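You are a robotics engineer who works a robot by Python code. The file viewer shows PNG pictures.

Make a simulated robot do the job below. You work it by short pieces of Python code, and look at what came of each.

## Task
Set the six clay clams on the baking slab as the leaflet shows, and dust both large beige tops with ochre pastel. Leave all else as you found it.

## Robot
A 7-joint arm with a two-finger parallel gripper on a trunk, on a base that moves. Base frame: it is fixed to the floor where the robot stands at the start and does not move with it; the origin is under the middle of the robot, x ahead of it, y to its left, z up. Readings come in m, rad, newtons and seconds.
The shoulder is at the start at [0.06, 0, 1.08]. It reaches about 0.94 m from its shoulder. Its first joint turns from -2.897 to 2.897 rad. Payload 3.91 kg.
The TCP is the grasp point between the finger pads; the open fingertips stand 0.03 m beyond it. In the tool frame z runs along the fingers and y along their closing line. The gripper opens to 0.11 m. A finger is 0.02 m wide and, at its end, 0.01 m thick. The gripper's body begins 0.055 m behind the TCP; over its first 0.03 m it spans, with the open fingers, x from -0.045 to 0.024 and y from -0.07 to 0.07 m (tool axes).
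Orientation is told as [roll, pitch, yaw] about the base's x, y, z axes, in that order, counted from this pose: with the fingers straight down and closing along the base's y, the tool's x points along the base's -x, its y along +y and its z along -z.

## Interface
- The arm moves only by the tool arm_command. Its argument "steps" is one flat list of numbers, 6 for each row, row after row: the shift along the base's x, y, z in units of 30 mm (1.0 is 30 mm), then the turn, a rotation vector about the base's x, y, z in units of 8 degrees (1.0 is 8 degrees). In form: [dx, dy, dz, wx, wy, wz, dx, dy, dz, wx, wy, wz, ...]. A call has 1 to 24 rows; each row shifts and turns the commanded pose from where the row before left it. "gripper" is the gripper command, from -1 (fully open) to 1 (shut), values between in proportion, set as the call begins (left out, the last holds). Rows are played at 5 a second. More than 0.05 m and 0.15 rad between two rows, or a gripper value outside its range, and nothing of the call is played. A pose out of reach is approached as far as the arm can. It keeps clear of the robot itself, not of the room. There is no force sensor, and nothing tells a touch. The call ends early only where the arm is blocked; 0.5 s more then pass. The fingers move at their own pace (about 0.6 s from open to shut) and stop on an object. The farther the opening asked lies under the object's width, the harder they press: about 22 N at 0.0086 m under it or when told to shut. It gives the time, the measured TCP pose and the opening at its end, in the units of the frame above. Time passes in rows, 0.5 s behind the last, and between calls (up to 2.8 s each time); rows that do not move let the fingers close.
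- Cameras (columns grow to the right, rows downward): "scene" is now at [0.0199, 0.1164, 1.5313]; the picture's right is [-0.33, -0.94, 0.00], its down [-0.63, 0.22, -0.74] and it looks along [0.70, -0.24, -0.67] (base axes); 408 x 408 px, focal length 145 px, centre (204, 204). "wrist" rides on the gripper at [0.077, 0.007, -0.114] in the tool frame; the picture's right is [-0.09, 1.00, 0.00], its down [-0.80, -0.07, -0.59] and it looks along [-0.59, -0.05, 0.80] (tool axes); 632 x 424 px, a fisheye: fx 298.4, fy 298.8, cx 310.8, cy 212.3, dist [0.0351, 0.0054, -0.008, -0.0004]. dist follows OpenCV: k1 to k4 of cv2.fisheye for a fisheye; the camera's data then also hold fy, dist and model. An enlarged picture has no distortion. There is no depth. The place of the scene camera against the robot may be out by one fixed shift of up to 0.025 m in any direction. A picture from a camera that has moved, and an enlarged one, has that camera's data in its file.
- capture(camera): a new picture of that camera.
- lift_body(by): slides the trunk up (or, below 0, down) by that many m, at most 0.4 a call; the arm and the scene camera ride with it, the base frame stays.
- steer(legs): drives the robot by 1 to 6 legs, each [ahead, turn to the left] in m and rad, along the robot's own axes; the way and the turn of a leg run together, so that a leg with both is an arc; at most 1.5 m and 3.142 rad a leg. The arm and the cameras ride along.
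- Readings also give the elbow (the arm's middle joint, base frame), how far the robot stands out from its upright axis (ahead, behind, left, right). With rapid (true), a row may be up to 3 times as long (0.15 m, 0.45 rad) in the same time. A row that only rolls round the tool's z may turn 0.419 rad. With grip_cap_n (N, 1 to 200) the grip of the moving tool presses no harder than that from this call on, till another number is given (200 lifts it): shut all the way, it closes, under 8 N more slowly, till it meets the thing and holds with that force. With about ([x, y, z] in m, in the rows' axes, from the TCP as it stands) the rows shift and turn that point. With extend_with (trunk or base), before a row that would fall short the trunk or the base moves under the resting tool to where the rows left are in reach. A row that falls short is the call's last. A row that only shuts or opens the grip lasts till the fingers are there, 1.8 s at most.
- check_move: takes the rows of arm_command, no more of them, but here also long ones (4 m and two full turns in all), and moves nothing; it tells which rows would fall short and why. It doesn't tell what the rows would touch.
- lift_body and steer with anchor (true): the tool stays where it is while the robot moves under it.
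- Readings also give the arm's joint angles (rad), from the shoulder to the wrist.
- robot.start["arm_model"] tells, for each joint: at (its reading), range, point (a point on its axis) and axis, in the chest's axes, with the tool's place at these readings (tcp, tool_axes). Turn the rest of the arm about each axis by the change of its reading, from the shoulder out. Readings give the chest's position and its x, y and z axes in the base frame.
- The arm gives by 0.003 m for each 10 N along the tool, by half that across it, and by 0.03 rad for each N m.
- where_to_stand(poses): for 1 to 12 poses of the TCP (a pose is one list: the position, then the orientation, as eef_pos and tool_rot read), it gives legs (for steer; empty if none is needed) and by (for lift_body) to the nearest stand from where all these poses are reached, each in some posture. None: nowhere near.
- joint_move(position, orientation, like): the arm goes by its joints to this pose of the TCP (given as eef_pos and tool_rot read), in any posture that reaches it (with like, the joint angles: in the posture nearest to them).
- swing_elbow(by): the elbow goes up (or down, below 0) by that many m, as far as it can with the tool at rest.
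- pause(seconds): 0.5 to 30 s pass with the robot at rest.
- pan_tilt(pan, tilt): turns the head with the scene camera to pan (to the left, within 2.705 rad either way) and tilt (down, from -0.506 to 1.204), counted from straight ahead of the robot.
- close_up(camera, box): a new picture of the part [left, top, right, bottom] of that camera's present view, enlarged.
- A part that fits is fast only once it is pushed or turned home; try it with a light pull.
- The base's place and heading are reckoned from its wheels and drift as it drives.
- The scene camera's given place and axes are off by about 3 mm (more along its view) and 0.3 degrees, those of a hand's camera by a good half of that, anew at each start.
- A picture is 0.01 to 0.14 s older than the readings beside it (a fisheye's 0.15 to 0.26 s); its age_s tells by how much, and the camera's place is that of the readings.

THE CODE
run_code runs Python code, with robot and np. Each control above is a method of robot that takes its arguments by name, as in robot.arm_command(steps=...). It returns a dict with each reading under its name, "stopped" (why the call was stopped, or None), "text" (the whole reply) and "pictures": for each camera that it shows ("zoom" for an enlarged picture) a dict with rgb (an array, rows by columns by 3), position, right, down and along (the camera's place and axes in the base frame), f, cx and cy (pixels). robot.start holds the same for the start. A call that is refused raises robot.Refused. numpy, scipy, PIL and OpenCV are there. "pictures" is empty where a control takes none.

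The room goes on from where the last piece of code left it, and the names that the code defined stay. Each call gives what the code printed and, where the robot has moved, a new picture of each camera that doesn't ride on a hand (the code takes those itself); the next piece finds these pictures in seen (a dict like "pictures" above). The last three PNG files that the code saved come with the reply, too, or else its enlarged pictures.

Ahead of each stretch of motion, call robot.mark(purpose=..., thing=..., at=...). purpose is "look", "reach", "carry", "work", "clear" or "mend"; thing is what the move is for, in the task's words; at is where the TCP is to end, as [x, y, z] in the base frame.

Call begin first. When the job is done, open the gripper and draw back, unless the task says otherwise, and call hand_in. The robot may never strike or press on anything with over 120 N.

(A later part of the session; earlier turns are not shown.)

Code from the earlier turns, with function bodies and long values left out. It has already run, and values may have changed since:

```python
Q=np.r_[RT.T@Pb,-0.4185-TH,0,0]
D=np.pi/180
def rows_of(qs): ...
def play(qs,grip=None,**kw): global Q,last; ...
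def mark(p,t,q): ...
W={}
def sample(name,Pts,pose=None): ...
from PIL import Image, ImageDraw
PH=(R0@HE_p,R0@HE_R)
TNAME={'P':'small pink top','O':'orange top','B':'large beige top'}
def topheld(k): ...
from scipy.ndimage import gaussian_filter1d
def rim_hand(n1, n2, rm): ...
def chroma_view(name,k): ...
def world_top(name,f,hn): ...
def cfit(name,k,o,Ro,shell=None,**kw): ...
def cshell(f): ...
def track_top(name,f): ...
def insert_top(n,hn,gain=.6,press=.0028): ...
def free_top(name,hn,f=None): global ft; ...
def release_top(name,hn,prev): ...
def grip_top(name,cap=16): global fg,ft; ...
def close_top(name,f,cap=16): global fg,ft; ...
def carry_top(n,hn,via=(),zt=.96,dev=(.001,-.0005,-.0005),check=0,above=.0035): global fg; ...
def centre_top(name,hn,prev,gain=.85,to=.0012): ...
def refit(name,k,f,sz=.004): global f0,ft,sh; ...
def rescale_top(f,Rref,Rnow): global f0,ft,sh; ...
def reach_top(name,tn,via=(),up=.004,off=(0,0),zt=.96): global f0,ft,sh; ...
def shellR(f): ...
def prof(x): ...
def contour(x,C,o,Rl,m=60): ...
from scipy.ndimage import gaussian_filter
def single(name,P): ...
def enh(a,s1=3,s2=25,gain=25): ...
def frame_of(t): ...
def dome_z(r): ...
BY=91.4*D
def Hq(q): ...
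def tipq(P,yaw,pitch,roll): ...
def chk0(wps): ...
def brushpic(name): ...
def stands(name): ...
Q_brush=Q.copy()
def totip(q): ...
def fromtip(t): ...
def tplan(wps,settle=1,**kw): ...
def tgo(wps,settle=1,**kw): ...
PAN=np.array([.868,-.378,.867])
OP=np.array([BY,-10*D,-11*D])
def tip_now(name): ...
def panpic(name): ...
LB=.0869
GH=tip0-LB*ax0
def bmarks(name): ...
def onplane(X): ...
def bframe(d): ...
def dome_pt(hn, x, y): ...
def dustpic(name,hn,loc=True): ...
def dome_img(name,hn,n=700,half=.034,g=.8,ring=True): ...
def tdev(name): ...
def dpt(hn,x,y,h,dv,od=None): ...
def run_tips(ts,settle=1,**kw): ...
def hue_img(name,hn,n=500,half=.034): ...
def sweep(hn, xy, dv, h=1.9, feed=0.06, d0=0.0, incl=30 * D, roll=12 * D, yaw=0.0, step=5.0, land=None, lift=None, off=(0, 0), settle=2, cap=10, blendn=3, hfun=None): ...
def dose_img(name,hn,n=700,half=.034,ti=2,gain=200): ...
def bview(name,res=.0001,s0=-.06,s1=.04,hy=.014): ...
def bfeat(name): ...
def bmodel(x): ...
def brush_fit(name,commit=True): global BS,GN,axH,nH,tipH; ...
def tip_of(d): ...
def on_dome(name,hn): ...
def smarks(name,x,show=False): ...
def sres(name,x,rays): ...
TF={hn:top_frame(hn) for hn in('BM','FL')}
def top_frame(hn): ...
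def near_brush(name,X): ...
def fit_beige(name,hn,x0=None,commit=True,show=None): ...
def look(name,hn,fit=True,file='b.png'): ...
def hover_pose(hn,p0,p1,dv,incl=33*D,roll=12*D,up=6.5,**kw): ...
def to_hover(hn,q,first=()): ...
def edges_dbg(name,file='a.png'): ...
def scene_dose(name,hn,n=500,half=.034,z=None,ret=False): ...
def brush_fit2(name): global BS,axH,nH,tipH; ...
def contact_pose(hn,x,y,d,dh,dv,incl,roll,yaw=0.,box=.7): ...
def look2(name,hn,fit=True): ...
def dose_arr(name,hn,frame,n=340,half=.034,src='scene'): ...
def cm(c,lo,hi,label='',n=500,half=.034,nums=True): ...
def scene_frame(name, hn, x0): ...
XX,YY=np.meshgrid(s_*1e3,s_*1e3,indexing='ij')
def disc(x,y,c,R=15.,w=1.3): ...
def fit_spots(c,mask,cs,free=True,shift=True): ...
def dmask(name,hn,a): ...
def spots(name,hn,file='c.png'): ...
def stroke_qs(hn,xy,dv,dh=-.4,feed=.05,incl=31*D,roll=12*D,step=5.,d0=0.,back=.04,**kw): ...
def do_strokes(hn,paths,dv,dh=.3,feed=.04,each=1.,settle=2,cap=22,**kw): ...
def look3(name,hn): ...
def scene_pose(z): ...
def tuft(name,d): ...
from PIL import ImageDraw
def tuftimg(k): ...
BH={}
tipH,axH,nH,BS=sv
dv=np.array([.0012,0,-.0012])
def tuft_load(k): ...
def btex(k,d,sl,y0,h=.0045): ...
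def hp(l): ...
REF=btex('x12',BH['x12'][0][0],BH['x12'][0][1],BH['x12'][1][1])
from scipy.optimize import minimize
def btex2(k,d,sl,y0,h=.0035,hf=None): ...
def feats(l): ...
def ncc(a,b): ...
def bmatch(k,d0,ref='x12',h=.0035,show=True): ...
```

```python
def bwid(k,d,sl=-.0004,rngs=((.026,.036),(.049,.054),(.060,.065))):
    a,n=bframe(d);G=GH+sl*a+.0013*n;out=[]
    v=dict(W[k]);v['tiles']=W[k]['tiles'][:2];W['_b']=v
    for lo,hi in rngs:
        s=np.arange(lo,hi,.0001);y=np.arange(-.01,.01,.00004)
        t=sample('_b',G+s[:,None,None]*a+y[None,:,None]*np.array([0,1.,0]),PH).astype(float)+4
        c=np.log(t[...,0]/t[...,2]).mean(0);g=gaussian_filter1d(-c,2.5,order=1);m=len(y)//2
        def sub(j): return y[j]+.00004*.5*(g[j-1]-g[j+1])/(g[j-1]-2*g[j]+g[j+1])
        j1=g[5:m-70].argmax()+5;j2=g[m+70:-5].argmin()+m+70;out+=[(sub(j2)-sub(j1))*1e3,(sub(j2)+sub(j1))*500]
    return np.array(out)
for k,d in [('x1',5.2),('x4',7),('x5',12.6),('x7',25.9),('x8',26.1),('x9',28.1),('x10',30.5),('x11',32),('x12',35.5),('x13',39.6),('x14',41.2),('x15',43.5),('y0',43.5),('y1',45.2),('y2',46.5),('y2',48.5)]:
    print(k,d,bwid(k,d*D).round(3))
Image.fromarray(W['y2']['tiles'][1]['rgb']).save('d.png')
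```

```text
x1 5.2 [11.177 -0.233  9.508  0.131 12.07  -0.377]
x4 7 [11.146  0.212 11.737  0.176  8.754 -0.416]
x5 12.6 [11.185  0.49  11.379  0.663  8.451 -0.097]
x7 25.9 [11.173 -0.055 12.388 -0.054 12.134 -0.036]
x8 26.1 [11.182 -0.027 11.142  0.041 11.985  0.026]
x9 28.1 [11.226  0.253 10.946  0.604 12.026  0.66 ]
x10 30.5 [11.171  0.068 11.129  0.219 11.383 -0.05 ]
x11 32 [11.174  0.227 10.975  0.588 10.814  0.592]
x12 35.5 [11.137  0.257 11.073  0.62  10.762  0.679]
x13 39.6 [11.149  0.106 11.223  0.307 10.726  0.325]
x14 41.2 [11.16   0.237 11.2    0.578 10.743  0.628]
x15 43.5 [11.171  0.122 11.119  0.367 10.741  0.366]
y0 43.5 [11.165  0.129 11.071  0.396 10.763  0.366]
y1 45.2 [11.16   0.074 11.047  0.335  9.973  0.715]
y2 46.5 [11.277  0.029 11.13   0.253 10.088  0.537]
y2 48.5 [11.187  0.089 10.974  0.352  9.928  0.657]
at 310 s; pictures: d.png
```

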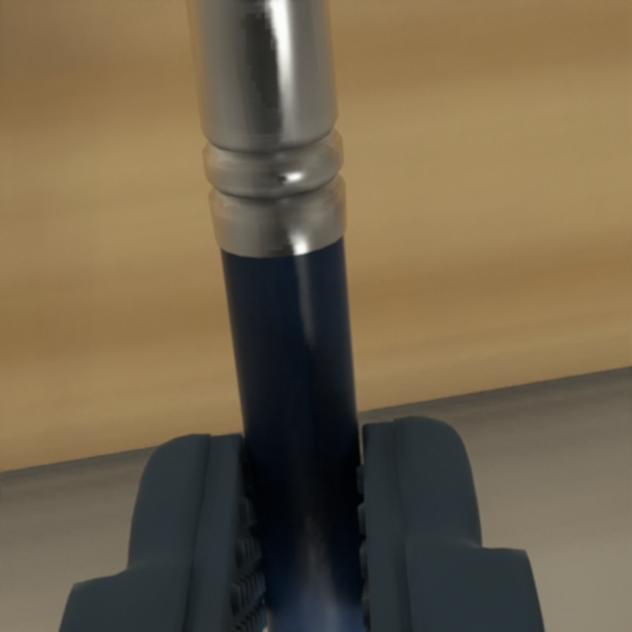

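```python
def bpivot(k,d0):
    d=d0
    for i in range(4): d+=(bwid(k,d,rngs=((.026,.036),))[0]-11.17)/.045*D
    return d
print(bpivot('y2',48*D)/D)
z=robot.close_up(camera='scene',box=[186,178,276,268])['pictures']['zoom']
Image.fromarray(z['rgb']).resize((900,900),Image.LANCZOS).save('a.png')
Image.fromarray(W['w1']['rgb']).resize((1264,848),Image.LANCZOS).save('b.png')
Image.fromarray(W['w4']['rgb']).resize((1264,848),Image.LANCZOS).save('c.png')
for k in ['w1','w2','w3','w4','w5','w6']: print(k,W[k]['Q'][:3].round(4),(W[k]['Q'][3:]/D).round(1),W[k]['r']['joints'] if 'joints' in W[k]['r'] else W[k]['r'].keys())
print(PAN,OP,BY,Q_brush)
```

```text
48.892731498660034
w1 [ 0.8766 -0.2215  0.8959] [91.4 45.   0. ] dict_keys(['stopped', 'text', 't', 'eef_pos', 'tool_rot', 'grip_width', 'joint angles', 'elbow', "joints allow a turn about the tool's z of", 'trunk travel left (down, up)', 'robot x, y, heading', 'stands out', 'chest position', 'chest axes', 'head pan, tilt', 'pictures'])
w2 [ 0.8766 -0.2215  0.8853] [91.4 45.   0. ] dict_keys(['stopped', 'text', 't', 'eef_pos', 'tool_rot', 'grip_width', 'joint angles', 'elbow', "joints allow a turn about the tool's z of", 'trunk travel left (down, up)', 'robot x, y, heading', 'stands out', 'chest position', 'chest axes', 'head pan, tilt', 'pictures'])
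w3 [ 0.8766 -0.2215  0.8853] [91.4 45.   0. ] dict_keys(['stopped', 'text', 't', 'eef_pos', 'tool_rot', 'grip_width', 'joint angles', 'elbow', "joints allow a turn about the tool's z of", 'trunk travel left (down, up)', 'robot x, y, heading', 'stands out', 'chest position', 'chest axes', 'head pan, tilt', 'pictures'])
w4 [ 0.848  -0.338   0.9761] [ 91.4 -10.  -11. ] dict_keys(['stopped', 'text', 't', 'eef_pos', 'tool_rot', 'grip_width', 'joint angles', 'elbow', "joints allow a turn about the tool's z of", 'trunk travel left (down, up)', 'robot x, y, heading', 'stands out', 'chest position', 'chest axes', 'head pan, tilt', 'pictures'])
w5 [ 0.847  -0.337   0.9626] [ 91.4 -10.  -11. ] dict_keys(['stopped', 'text', 't', 'eef_pos', 'tool_rot', 'grip_width', 'joint angles', 'elbow', "joints allow a turn about the tool's z of", 'trunk travel left (down, up)', 'robot x, y, heading', 'stands out', 'chest position', 'chest axes', 'head pan, tilt', 'pictures'])
w6 [ 0.847  -0.325   0.9746] [ 91.4 -10.  -11. ] dict_keys(['stopped', 'text', 't', 'eef_pos', 'tool_rot', 'grip_width', 'joint angles', 'elbow', "joints allow a turn about the tool's z of", 'trunk travel left (down, up)', 'robot x, y, heading', 'stands out', 'chest position', 'chest axes', 'head pan, tilt', 'pictures'])
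[ 0.868 -0.378  0.867] [ 1.5952 -0.1745 -0.192 ] 1.5952309363228172 [ 0.8766 -0.2215  0.8853  1.5952  0.7854  0.    ]
at 310 s; pictures: a.png, b.png, c.png
```

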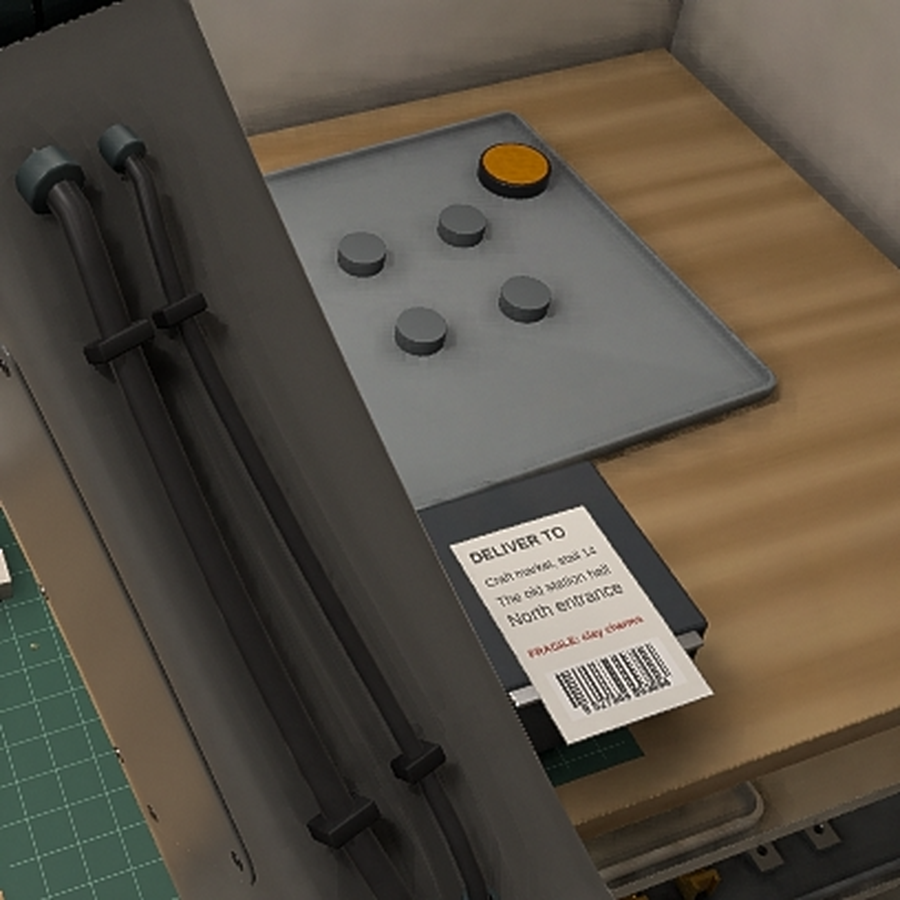

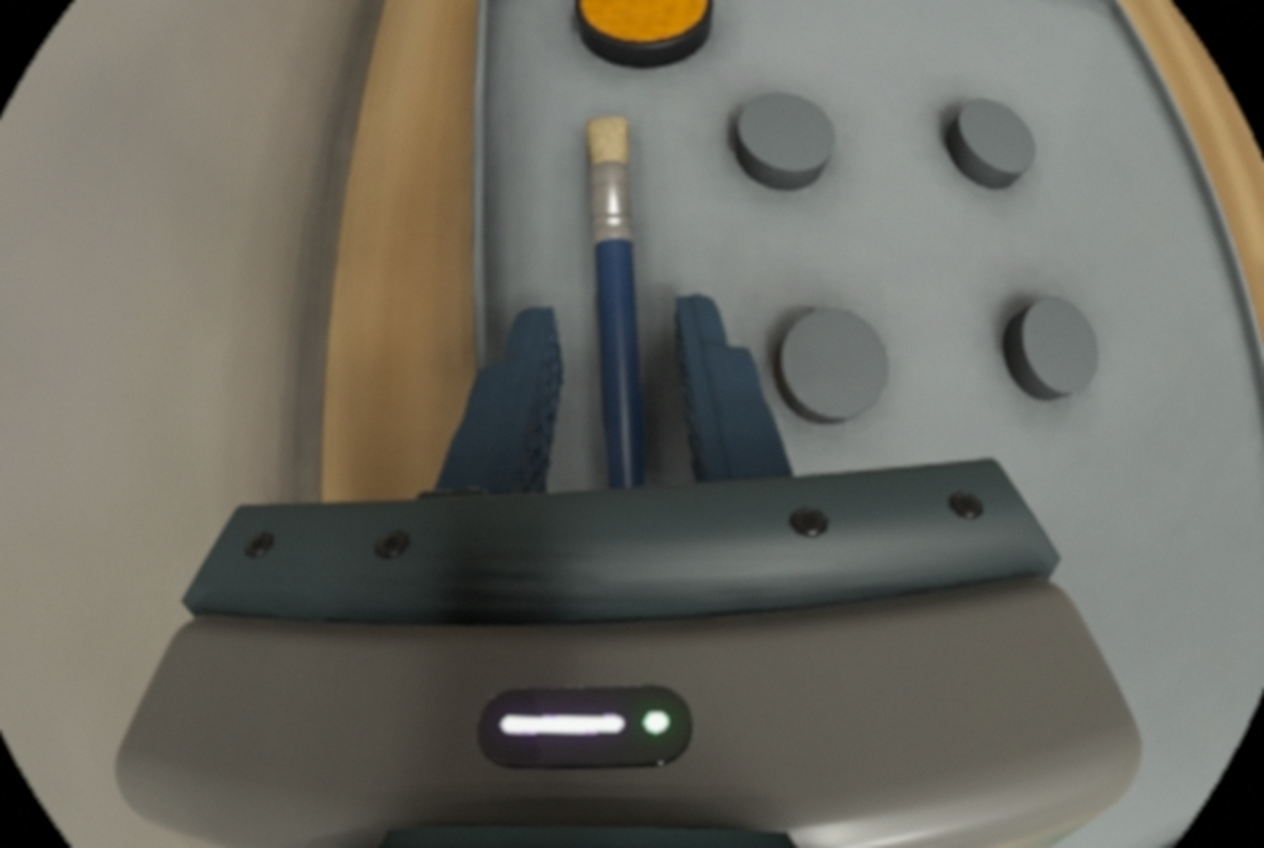

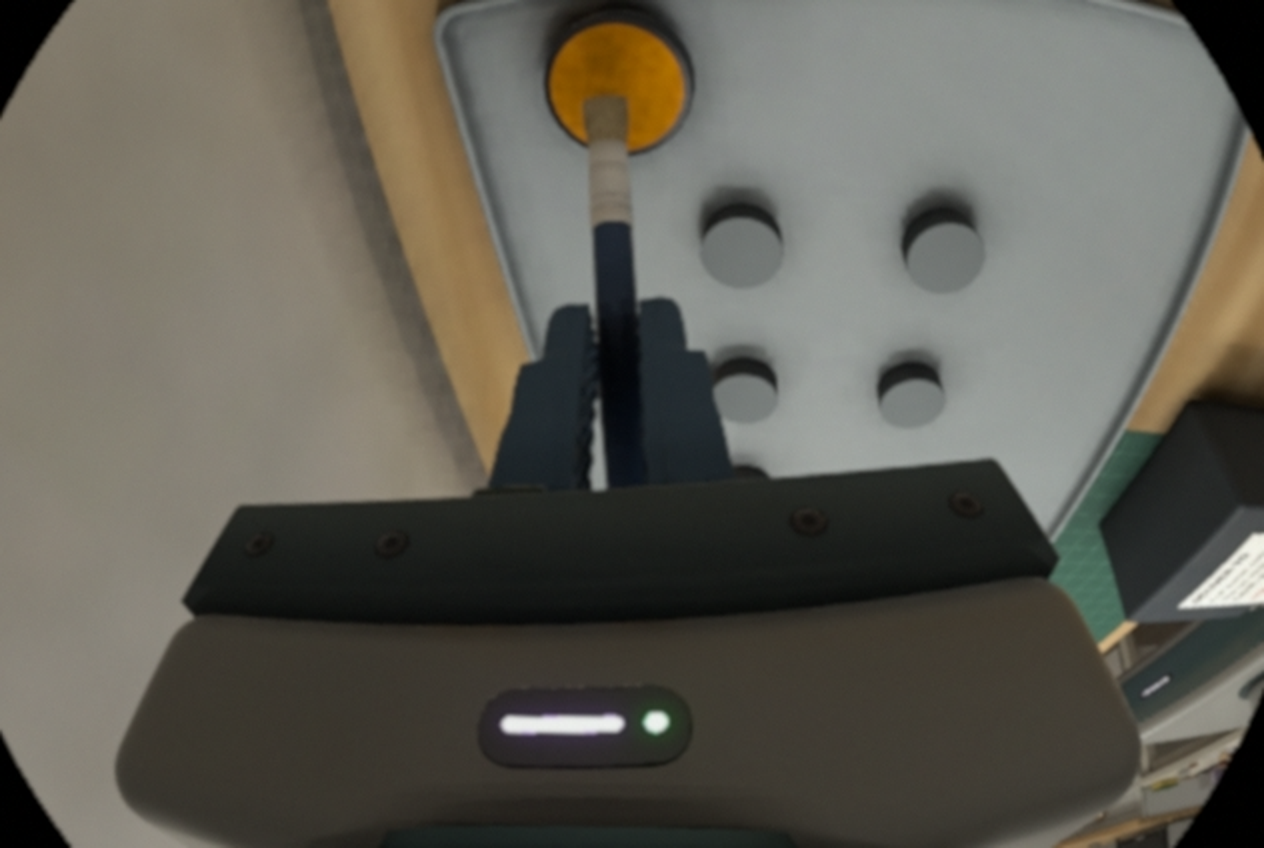

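```python
def btex3(k,d,sl,y0,ph,h=.0035,s0=.064,s1=.083,hy=.0058):
    a,n=bframe(d);G=GH+sl*a+.0013*n;ey=np.array([0,1.,0]);n2=np.cos(ph)*n-np.sin(ph)*ey;e2=np.cos(ph)*ey+np.sin(ph)*n
    s=np.arange(s0,s1,.0001);y=np.arange(-hy,hy,.0001)
    v=dict(W[k]);v['tiles']=W[k]['tiles'][:1];W['_b']=v
    return sample('_b',G+s[:,None,None]*(a+y0/.087*ey)+h*n2-y[None,:,None]*e2,PH).astype(float)
ims=[]
for k,d,y in [('x5',12.6,1.1),('x8',26.1,0),('x12',35.5,.7),('x13',39.6,.3),('x14',41.2,.65),('x15',43.5,.35),('y1',45.2,.25),('y2',48.9,.3)]:
    t=btex3(k,d*D,-.0004,y*1e-3,0,h=0,s0=.055,s1=.094,hy=.011);t=t/np.percentile(t[...,0],90)*230
    im=Image.fromarray(np.clip(t,0,255).astype(np.uint8));ImageDraw.Draw(im).text((3,3),k,fill=(255,0,0));ims.append(im.resize((440,780),Image.LANCZOS))
M=Image.new('RGB',(440*4,780*2))
for i,im in enumerate(ims): M.paste(im,((i%4)*440,(i//4)*780))
M.save('d.png')
```

```text
at 310 s; pictures: d.png
```

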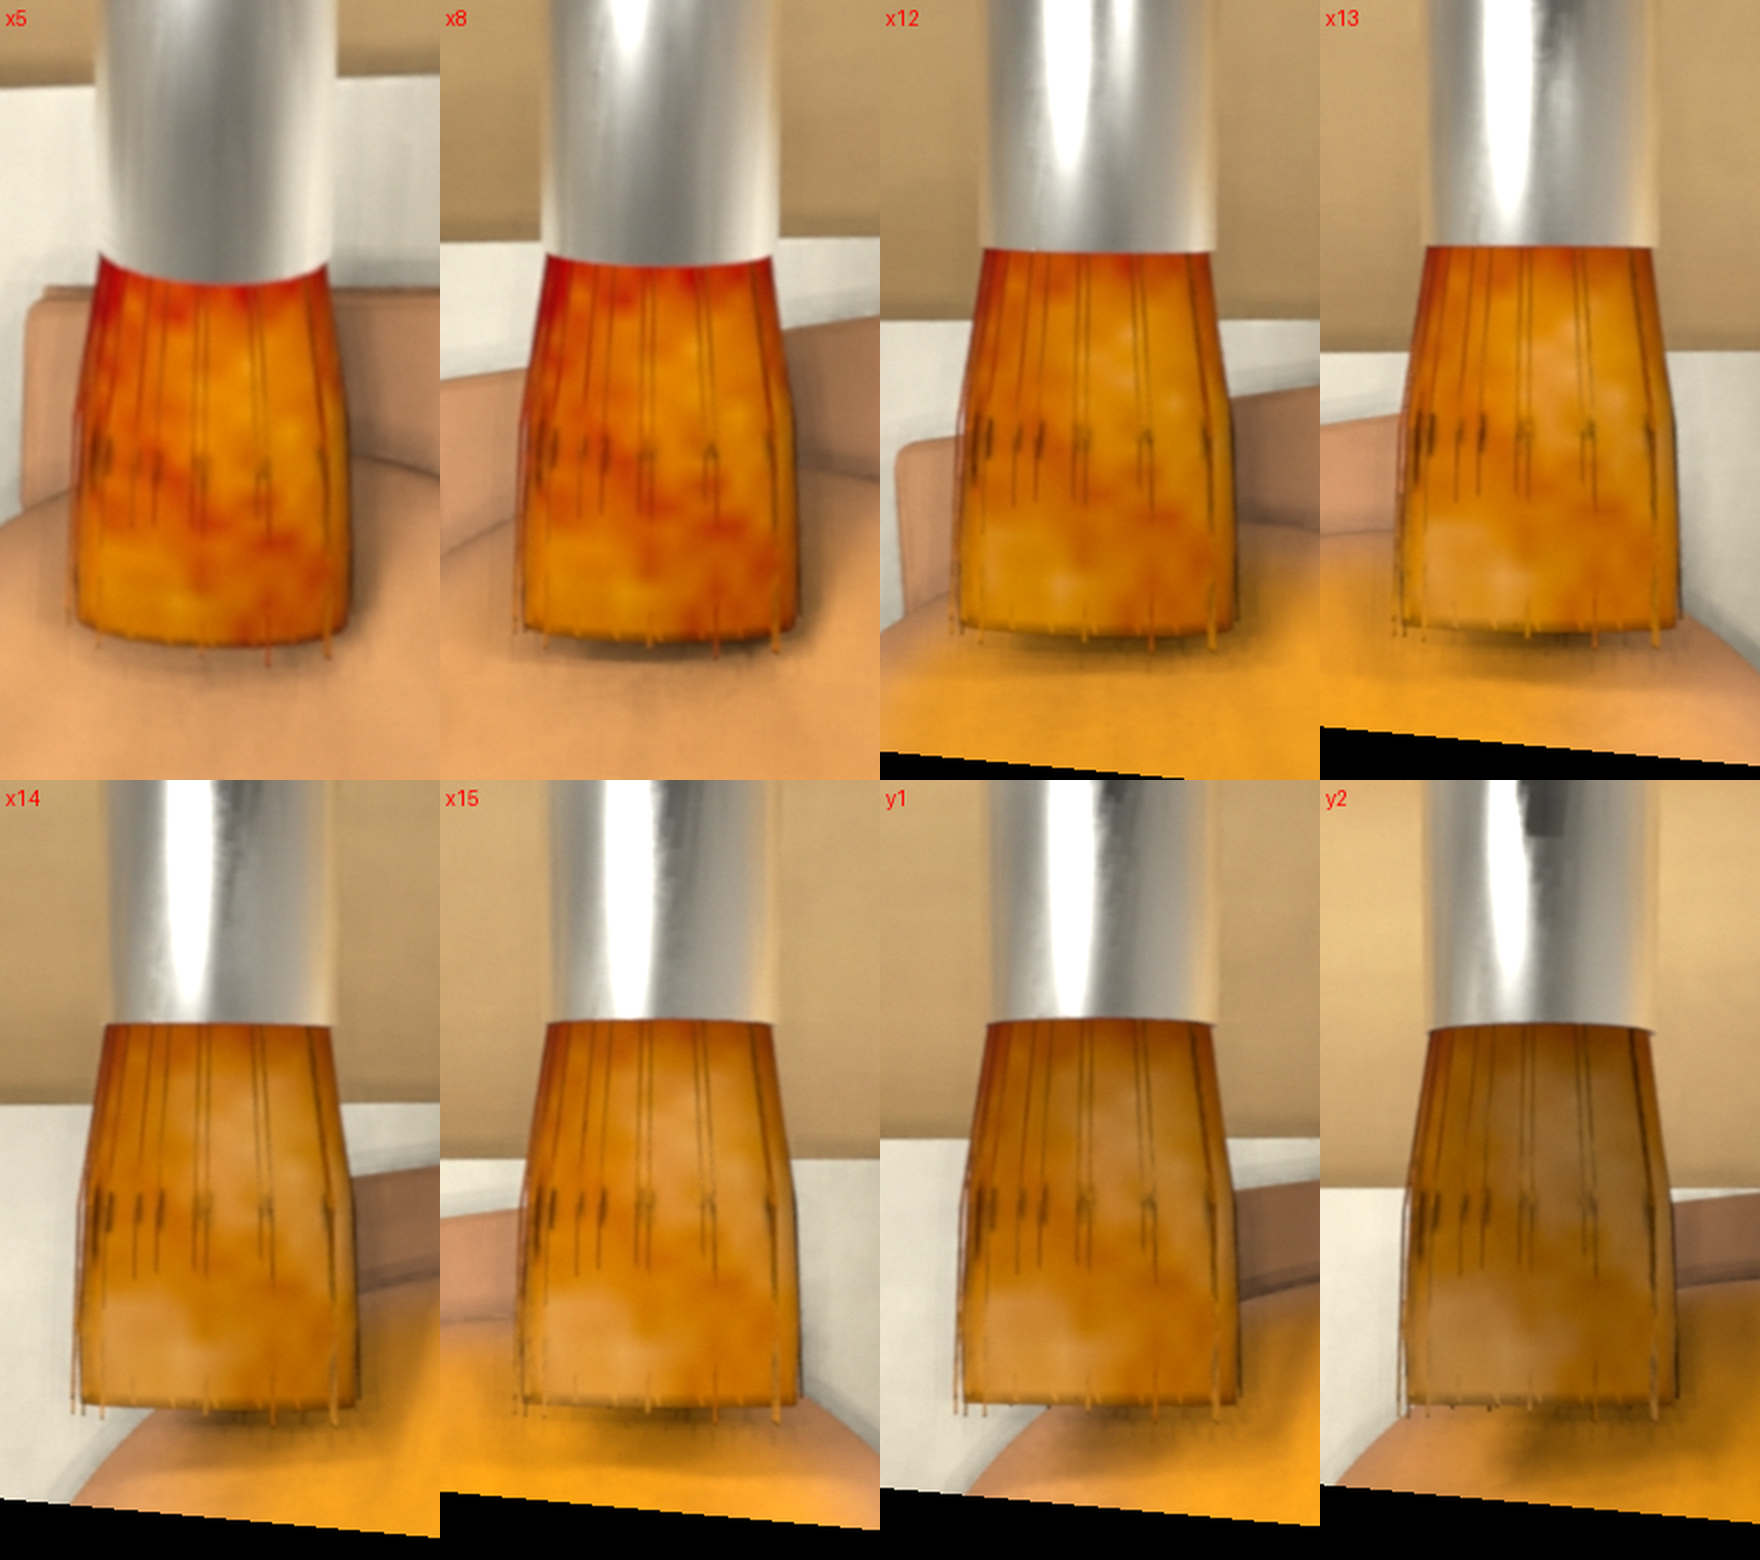

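```python
brush_fit_old=brush_fit2
def set_brush(d,sl,y):
    global tipH,axH,nH,BS
    BS=np.array([d,sl,.0013]);axH,nH=bframe(d);tipH=GH+(LB+sl)*axH+.0013*nH+[0,y,0]
DEXP=[None]
def brush_fit2(name):
    d0=DEXP[0] if DEXP[0] is not None else BS[0]/D+1;DEXP[0]=None
    r=np.mean([bmatch(name,d0,h=h,show=False) for h in(.0027,.0035)],0)
    set_brush(r[0]*D,min(r[2],-.2)*1e-3,(r[1]+.2)*1e-3)
    print(name,'pivot %.2f y %.2f slide %.2f'%tuple(r),'by handle %.1f'%(bpivot(name,BS[0])/D),'tip',(tipH*1e3).round(1))
DEXP[0]=46.5;brush_fit2('y2');on_dome('y2','BM')
def stroke2(hn,xy,dv,d0,feed,dh=-.7,back=0.,step=2.8,incl=33*D,roll=12*D,**kw):
    return stroke_qs(hn,xy,dv,dh=dh,feed=feed,d0=d0,back=back,step=step,incl=incl,roll=roll,**kw)
st=stroke2('BM',[(-21,5),(-10,7),(3,8)],dv,1.0,.055)
hv=st[0].copy();hv[0]-=.003;hv[2]+=.003
qs=to_hover('BM',hv,[Q.copy()])+st[:4]
mark('work',TNAME['B'],st[-1]);play(qs,grip_cap_n=22)
DEXP[0]=47.5;look3('y3','BM');print(len(st))
```

```text
y2 pivot 46.84 y -0.23 slide -0.07 by handle 48.9 tip [-79.7  -0.  -24.1]
    tip on dome [ 4.7 10. ] z 20.4 h 5.8
t 312.2 cmd [0.8029 0.1901 0.9677] [  0.  -36.1  12. ] | meas-cmd mm [ 0.2 -0.1 -1.2] rot mrad [-3.6  0.6  8.4] grip 0.0108 stopped None
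   joints [-0.274, 0.6, 0.023, 1.845, 0.468, 0.045, -0.244] elbow [0.4431 0.0693 1.3669] chest z 1.0783
y3 dev [-1.07  0.17 -2.07 -7.31 -0.03  9.4 ] read [ 0.4  1.3 -1.6 -5.8 -0.   9. ] sd [0.73 0.65 0.76] res mm 0.023 {'edge': 38}
y3 pivot 48.22 y -0.39 slide -0.42 by handle 49.5 tip [-79.3  -0.2 -22. ]
    tip on dome [-19.    5.9] z 14.9 h 3.5
    tip dev mm [-1.1 -0.8 -2.1]
    BM centre moved mm [ 1.8  0.2 -0. ] roll/pitch/yaw [-0.  -0.   8.2] n 54 res 0.04
    coats C,back,left,front-left,front-right,right [0.252 0.416 0.22  0.156 0.104 0.292] shift [-0.   1.7] res 0.050 centre 0.05
11
at 312 s; pictures: scene, b.png, a.png, c.png
```

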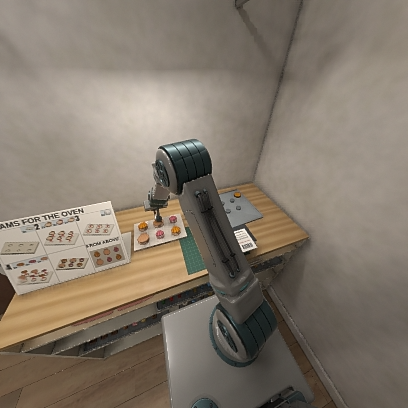

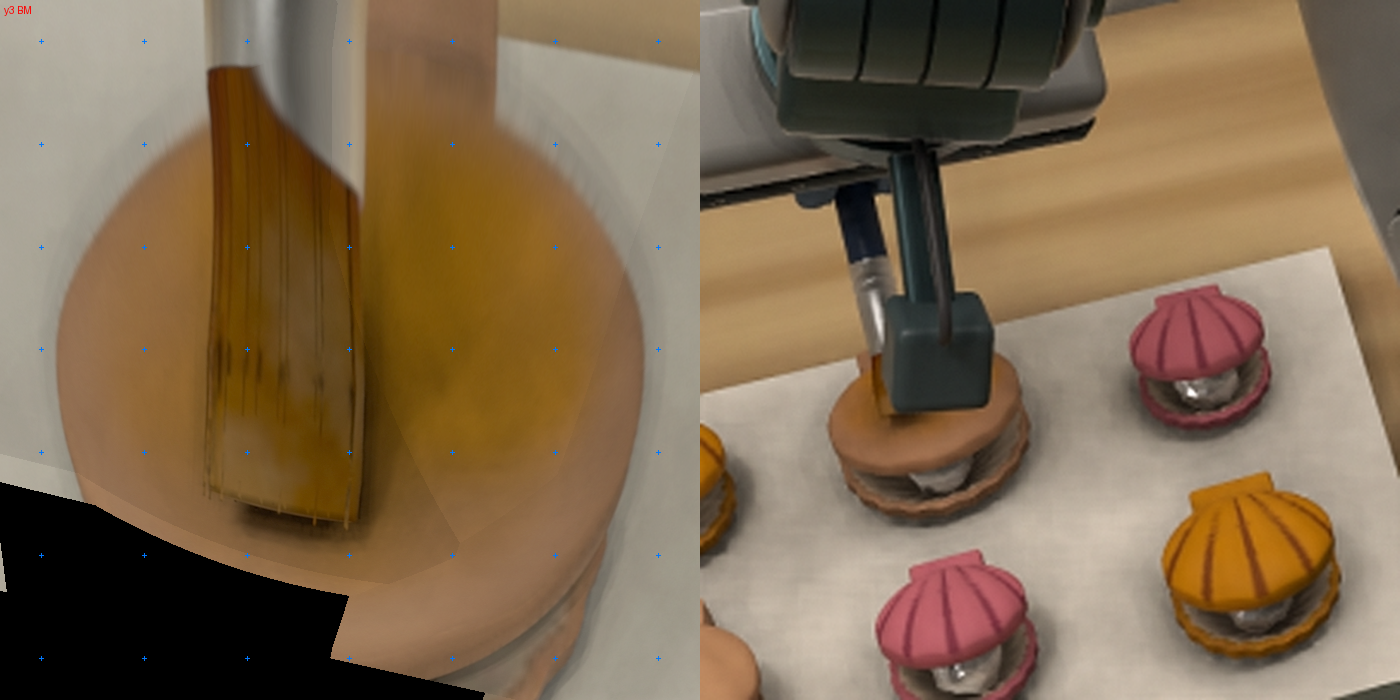

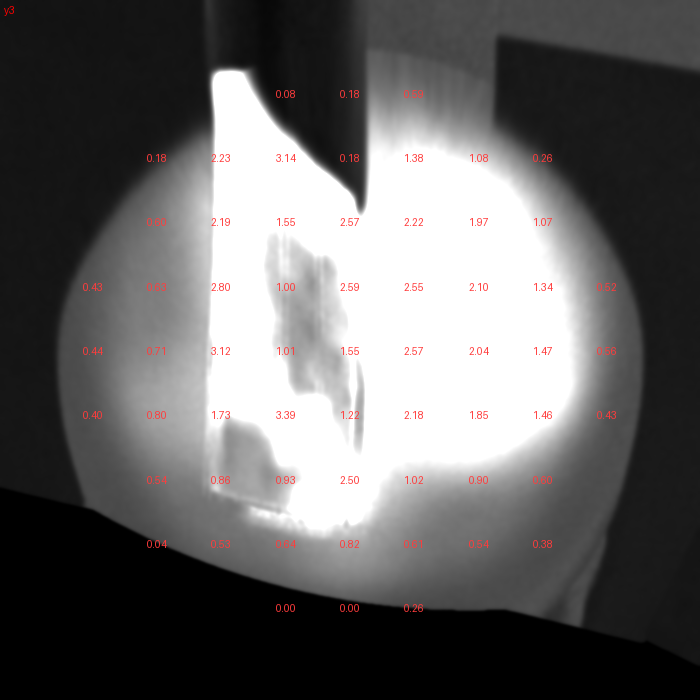

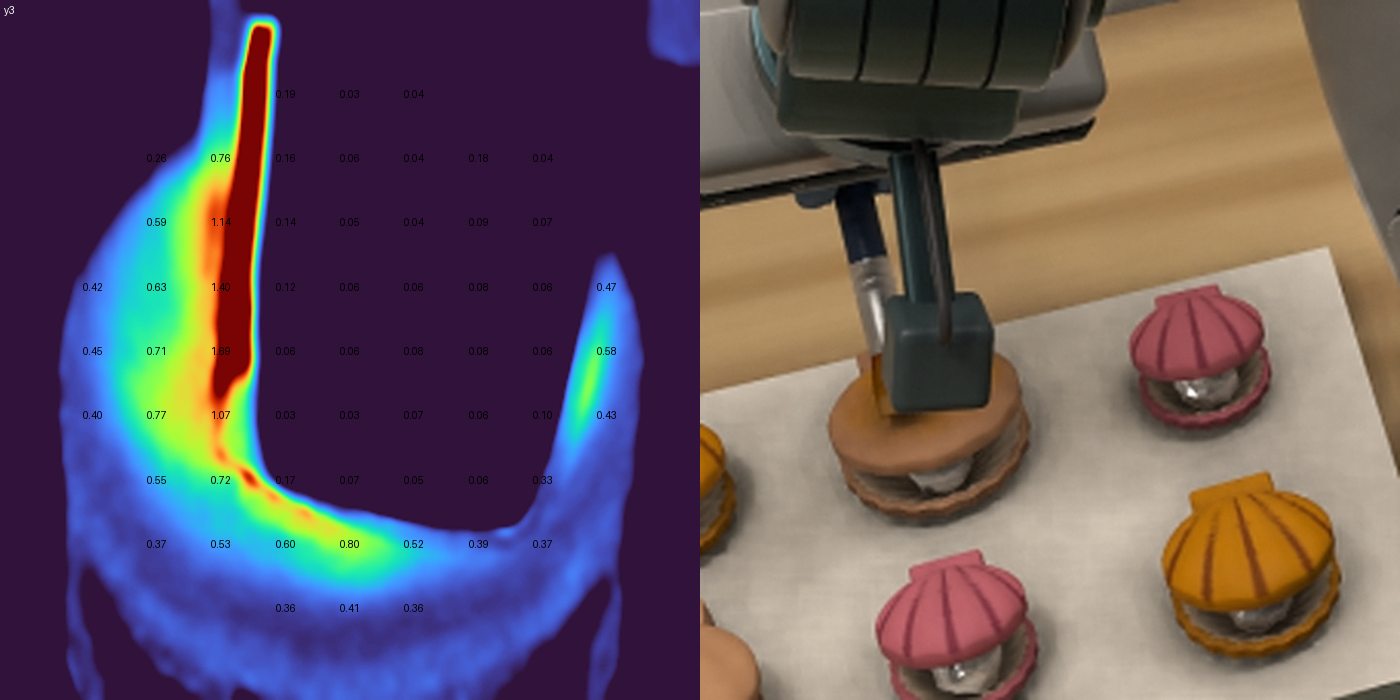

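```python
e=st[-1].copy();e[0]+=.003;e[2]+=.005
play([Q.copy()]+st[4:]+[e,e],grip_cap_n=22)
DEXP[0]=49.5;look3('y4','BM');tuft_load('y4')
```

```text
t 314.2 cmd [0.8251 0.1952 0.9696] [  0.  -37.2  12. ] | meas-cmd mm [ 0.4 -0.7 -1.6] rot mrad [-5.1 -2.3  7.1] grip 0.0108 stopped None
   joints [-0.291, 0.639, 0.0, 1.77, 0.466, 0.063, -0.239] elbow [0.4553 0.0756 1.3625] chest z 1.0783
y4 dev [-0.46  2.65 -3.09 -4.75 -1.45  9.58] read [ 0.1  1.7 -1.9 -5.2 -1.4  9.6] sd [0.65 0.72 0.79] res mm 0.009 {'edge': 30}
y4 pivot 48.51 y -0.39 slide -0.17 by handle 50.9 tip [-79.5  -0.2 -21.5]
    tip on dome [ 5. 10.] z 19.9 h 5.4
    tip dev mm [-0.4  1.9 -3.2]
    BM centre moved mm [2.  0.8 0. ] roll/pitch/yaw [0.  0.  8.2] n 46 res 0.02
    coats C,back,left,front-left,front-right,right [0.813 0.245 0.682 0.105 0.193 0.97 ] shift [1.1 1.4] res 0.059 centre 2.45
    tuft G/R 0.625 B/R 0.141
at 314 s; pictures: scene, b.png, a.png, c.png
```

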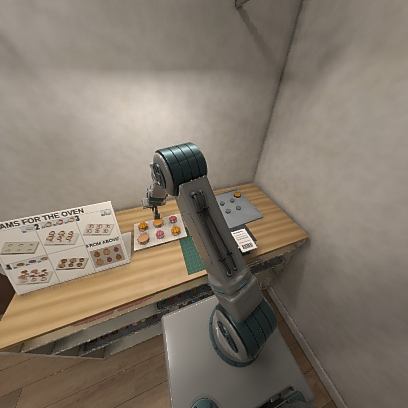

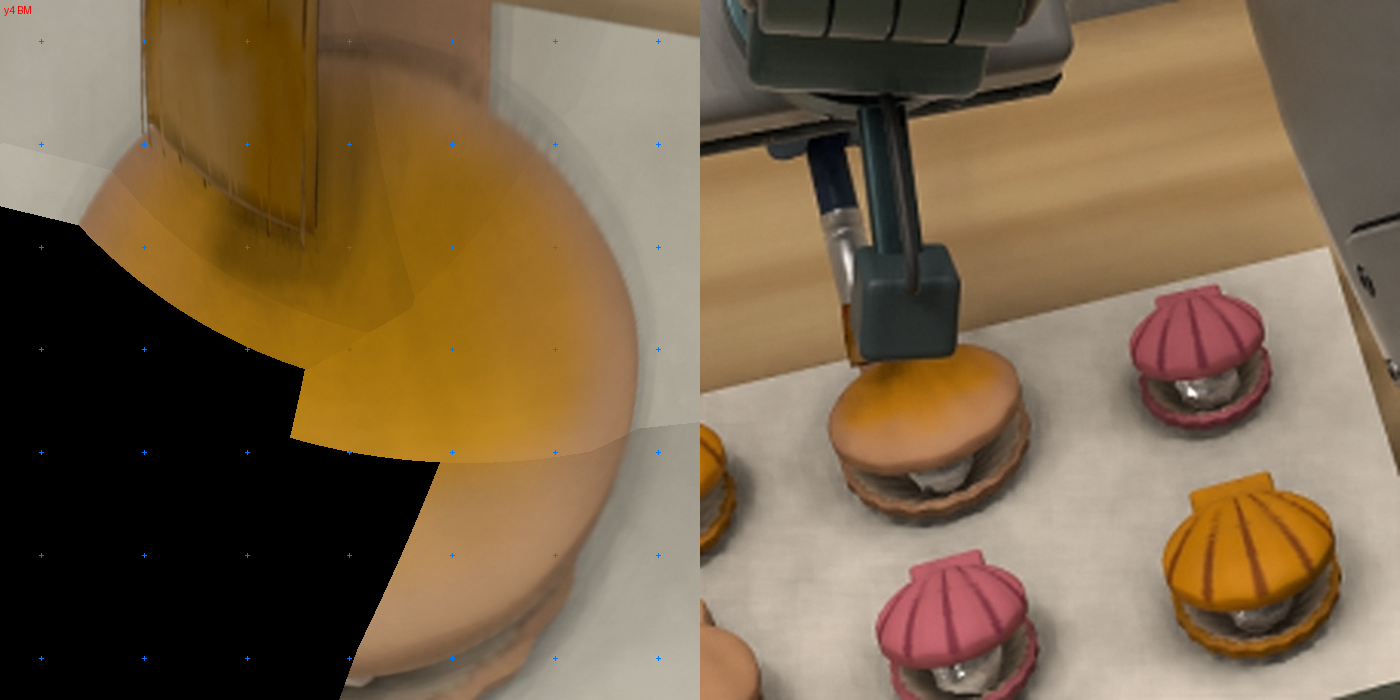

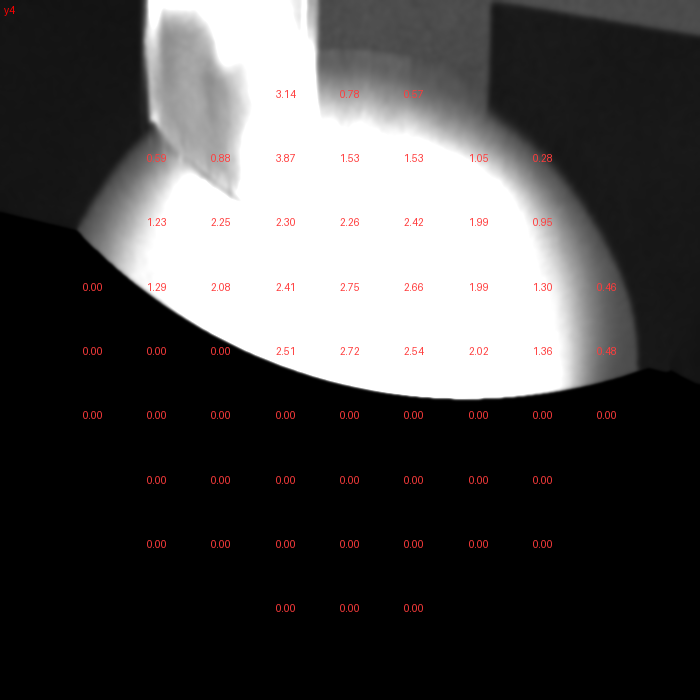

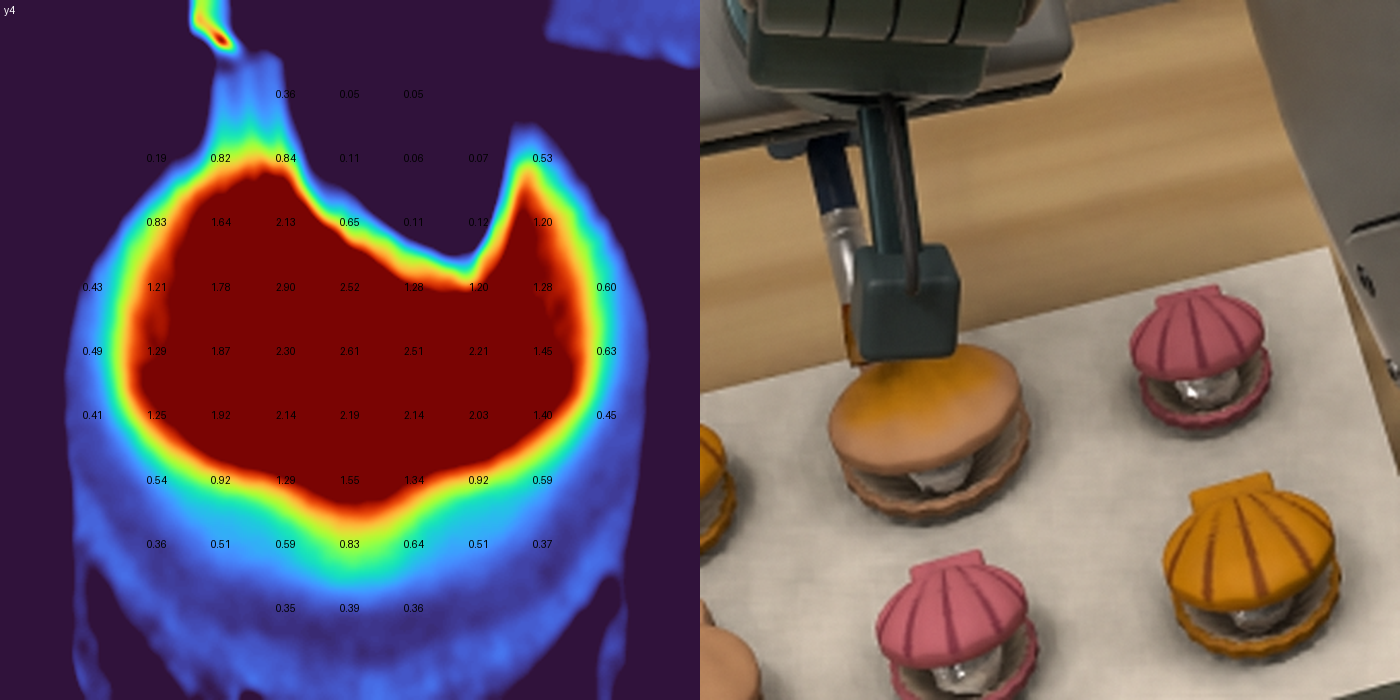

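```python
print([j['range'] for j in robot.start['arm_model']['joints']] if 'joints' in robot.start['arm_model'] else robot.start['arm_model'].keys())
set_brush(48.9*D,-.0003,-.0002)
def strokes2(hn,paths,dv,d0=.7,feed=.065,gap=.5,settle=1,lift=(.003,.005),run=True,**kw):
    qs=[Q.copy()];d=d0
    for i,xy in enumerate(paths):
        k={a:(b[i] if isinstance(b,list) else b) for a,b in kw.items()}
        st=stroke2(hn,xy,dv,d,feed,**k);hv=st[0].copy();hv[0]-=.003;hv[2]+=.003
        qs=to_hover(hn,hv,qs)+st;e=st[-1].copy();e[0]+=lift[0];e[2]+=lift[1];qs.append(e)
        d+=feed*np.linalg.norm(np.diff(np.array(xy,float),axis=0),axis=1).sum()+gap
    qs+=[qs[-1]]*settle;DEXP[0]=BS[0]/D+d-gap;print('rows',len(qs)-1,'expect pivot %.1f'%DEXP[0])
    if not run: return qs
    mark('work',TNAME['B'],qs[-1]);return play(qs,grip_cap_n=22)
FRONT=[(-23,5),(-12,6),(-1,6)]
qs=strokes2('BM',[FRONT],dv,run=False)
print(robot.check_move(steps=[float(x) for row in rows_of(qs) for x in row])['text'][:400])
```

```text
dict_keys(['at', 'range', 'point', 'axis', 'slides', 'tcp', 'tool_axes'])
rows 16 expect pivot 51.0
every row is in reach
at 314 s; pictures: scene
```

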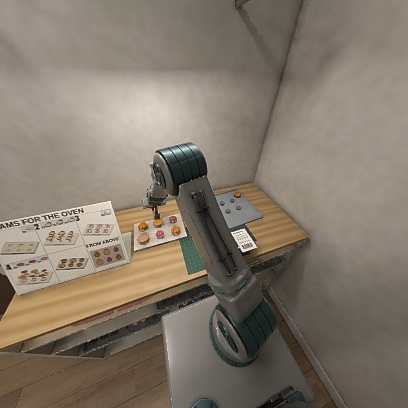

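```python
print(robot.start['arm_model']['range'])
strokes2('BM',[FRONT],dv,lift=(.008,.006))
look3('y5','BM');tuft_load('y5')
```

```text
[[-2.86234, 2.86234], [-1.46608, 2.05949], [-2.56563, 2.56563], [0.03491, 2.56563], [-2.86234, 2.86234], [-2.00713, 2.00713], [-3.00197, 3.00197]]
rows 16 expect pivot 51.0
t 317.6 cmd [0.8257 0.1938 0.9714] [  0. -39.  12.] | meas-cmd mm [ 0.1 -0.9 -1.1] rot mrad [2.  2.3 5.6] grip 0.0108 stopped None
   joints [-0.255, 0.632, 0.044, 1.791, 0.452, 0.016, -0.244] elbow [0.4518 0.0682 1.3616] chest z 1.0783
y5 dev [-2.26  0.92 -3.01 -0.64  1.61  8.5 ] read [-0.2  0.7 -1.1 -0.7  1.1  8.5] sd [0.66 0.7  0.78] res mm 0.005 {'edge': 30}
y5 pivot 50.25 y -0.45 slide -0.45 by handle 53.1 tip [-79.   -0.3 -19. ]
    tip on dome [3.4 6.3] z 22.4 h 6.9
    tip dev mm [-2.4  0.5 -2.9]
    BM centre moved mm [ 2.   0.6 -0. ] roll/pitch/yaw [-0.  0.  8.] n 44 res 0.03
    coats C,back,left,front-left,front-right,right [ 0.743 -0.87   1.015  0.261  0.062  0.656] shift [ 0.8 -2.7] res 0.067 centre 2.51
    tuft G/R 0.654 B/R 0.220
at 318 s; pictures: scene, b.png, a.png, c.png
```

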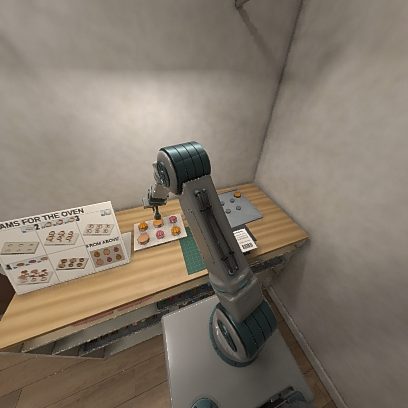

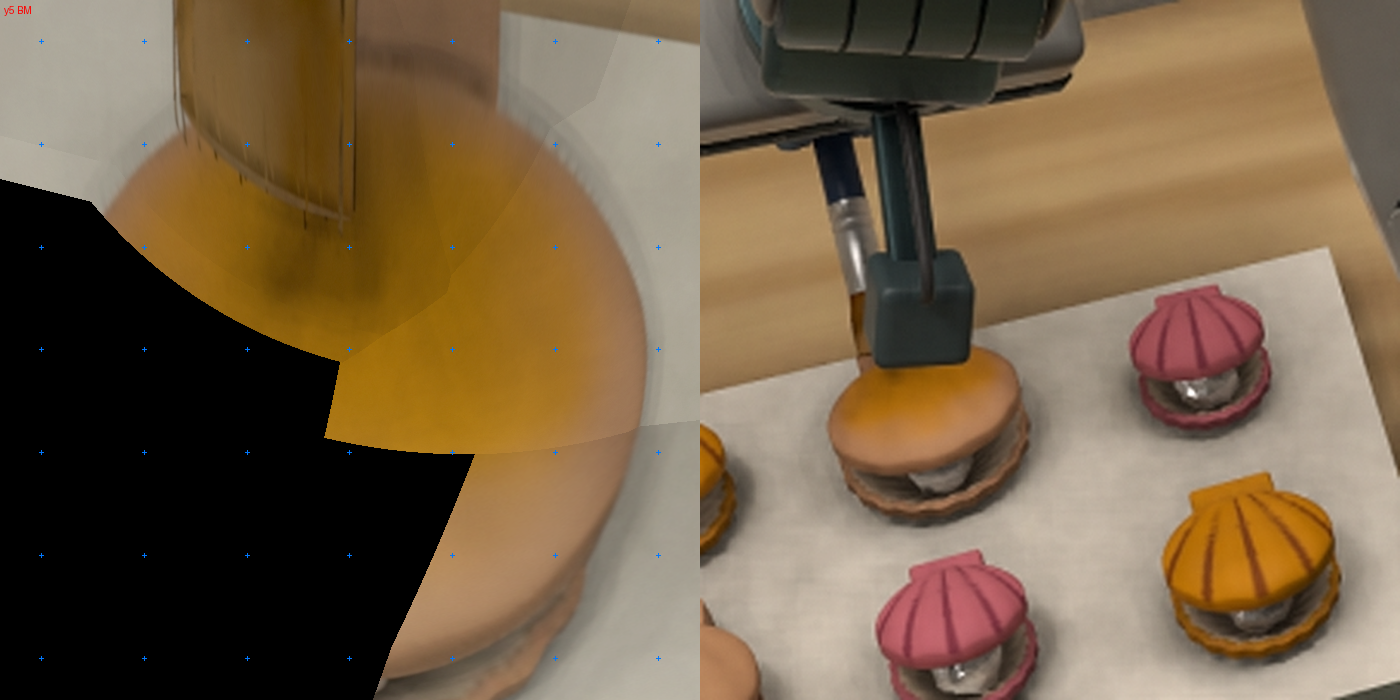

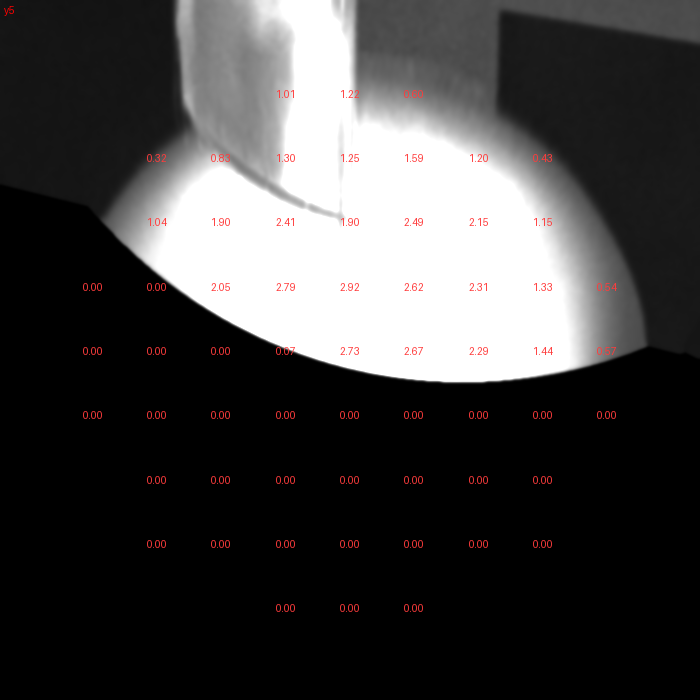

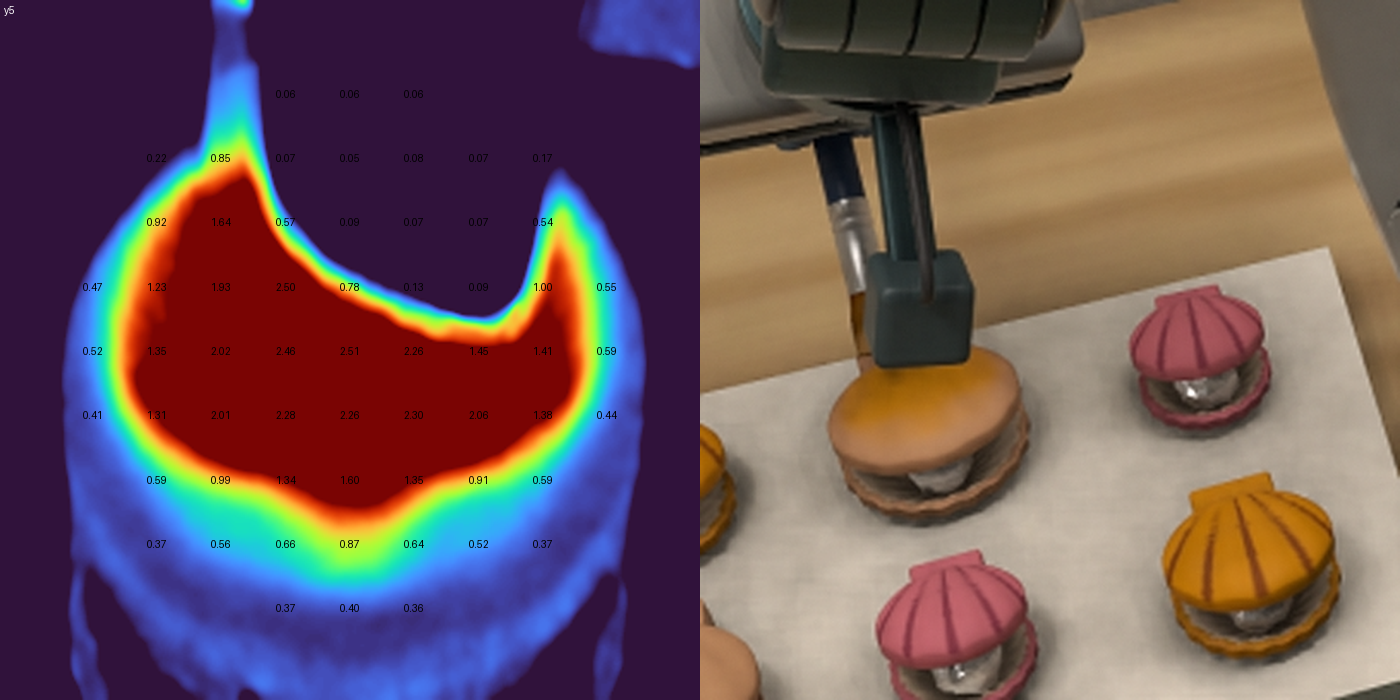

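```python
def front_levels(k,hn='BM'):
    a=dose_arr(k,hn,TF[hn]);c=np.log(a[...,1]/a[...,2]);print('    front-left %.3f front-right %.3f'%tuple(np.median(c[np.hypot(XX+16.5,YY-s*12)<2.5])-.352 for s in(1,-1)))
for k in['x8','x10','x12','x13','y1','y2','y4','y5']: print(k,end='');front_levels(k)
set_brush(50.9*D,-.0003,-.0002)
strokes2('BM',[[(-23,-1.5),(-12,-2),(-1,-2)]],dv,lift=(.008,.006),incl=31*D)
look3('y6','BM');tuft_load('y6');front_levels('y6')
```

```text
x8    front-left 0.087 front-right 0.092
x10    front-left 0.088 front-right 0.139
x12    front-left 0.145 front-right 0.150
x13    front-left 0.147 front-right 0.207
y1    front-left 0.145 front-right 0.199
y2    front-left 0.143 front-right 0.201
y4    front-left 0.206 front-right 0.210
y5    front-left 0.270 front-right 0.211
rows 16 expect pivot 53.0
t 321.1 cmd [0.8284 0.186  0.9687] [  0. -39.  12.] | meas-cmd mm [ 0.5  0.2 -1.4] rot mrad [-0.3  1.2  6.7] grip 0.0108 stopped None
   joints [-0.227, 0.637, 0.063, 1.785, 0.435, 0.014, -0.246] elbow [0.455  0.0601 1.3644] chest z 1.0783
y6 dev [ 0.48  1.95 -2.05 -1.52  1.57  8.5 ] read [ 1.1  1.8 -1.5 -1.9  1.5  8.9] sd [0.65 0.69 0.8 ] res mm 0.010 {'edge': 33}
y6 pivot 52.83 y -0.44 slide -0.14 by handle 55.1 tip [-78.8  -0.2 -15.1]
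    tip on dome [ 5.2 -1.7] z 24.2 h 8.5
    tip dev mm [ 0.4  1.4 -2. ]
    BM centre moved mm [ 2.   0.3 -0. ] roll/pitch/yaw [-0.   0.   8.1] n 45 res 0.03
    coats C,back,left,front-left,front-right,right [0.842 0.494 0.68  0.144 0.196 0.97 ] shift [1.1 1.8] res 0.058 centre 2.41
    tuft G/R 0.785 B/R 0.500
    front-left 0.256 front-right 0.211
at 321 s; pictures: scene, b.png, a.png, c.png
```

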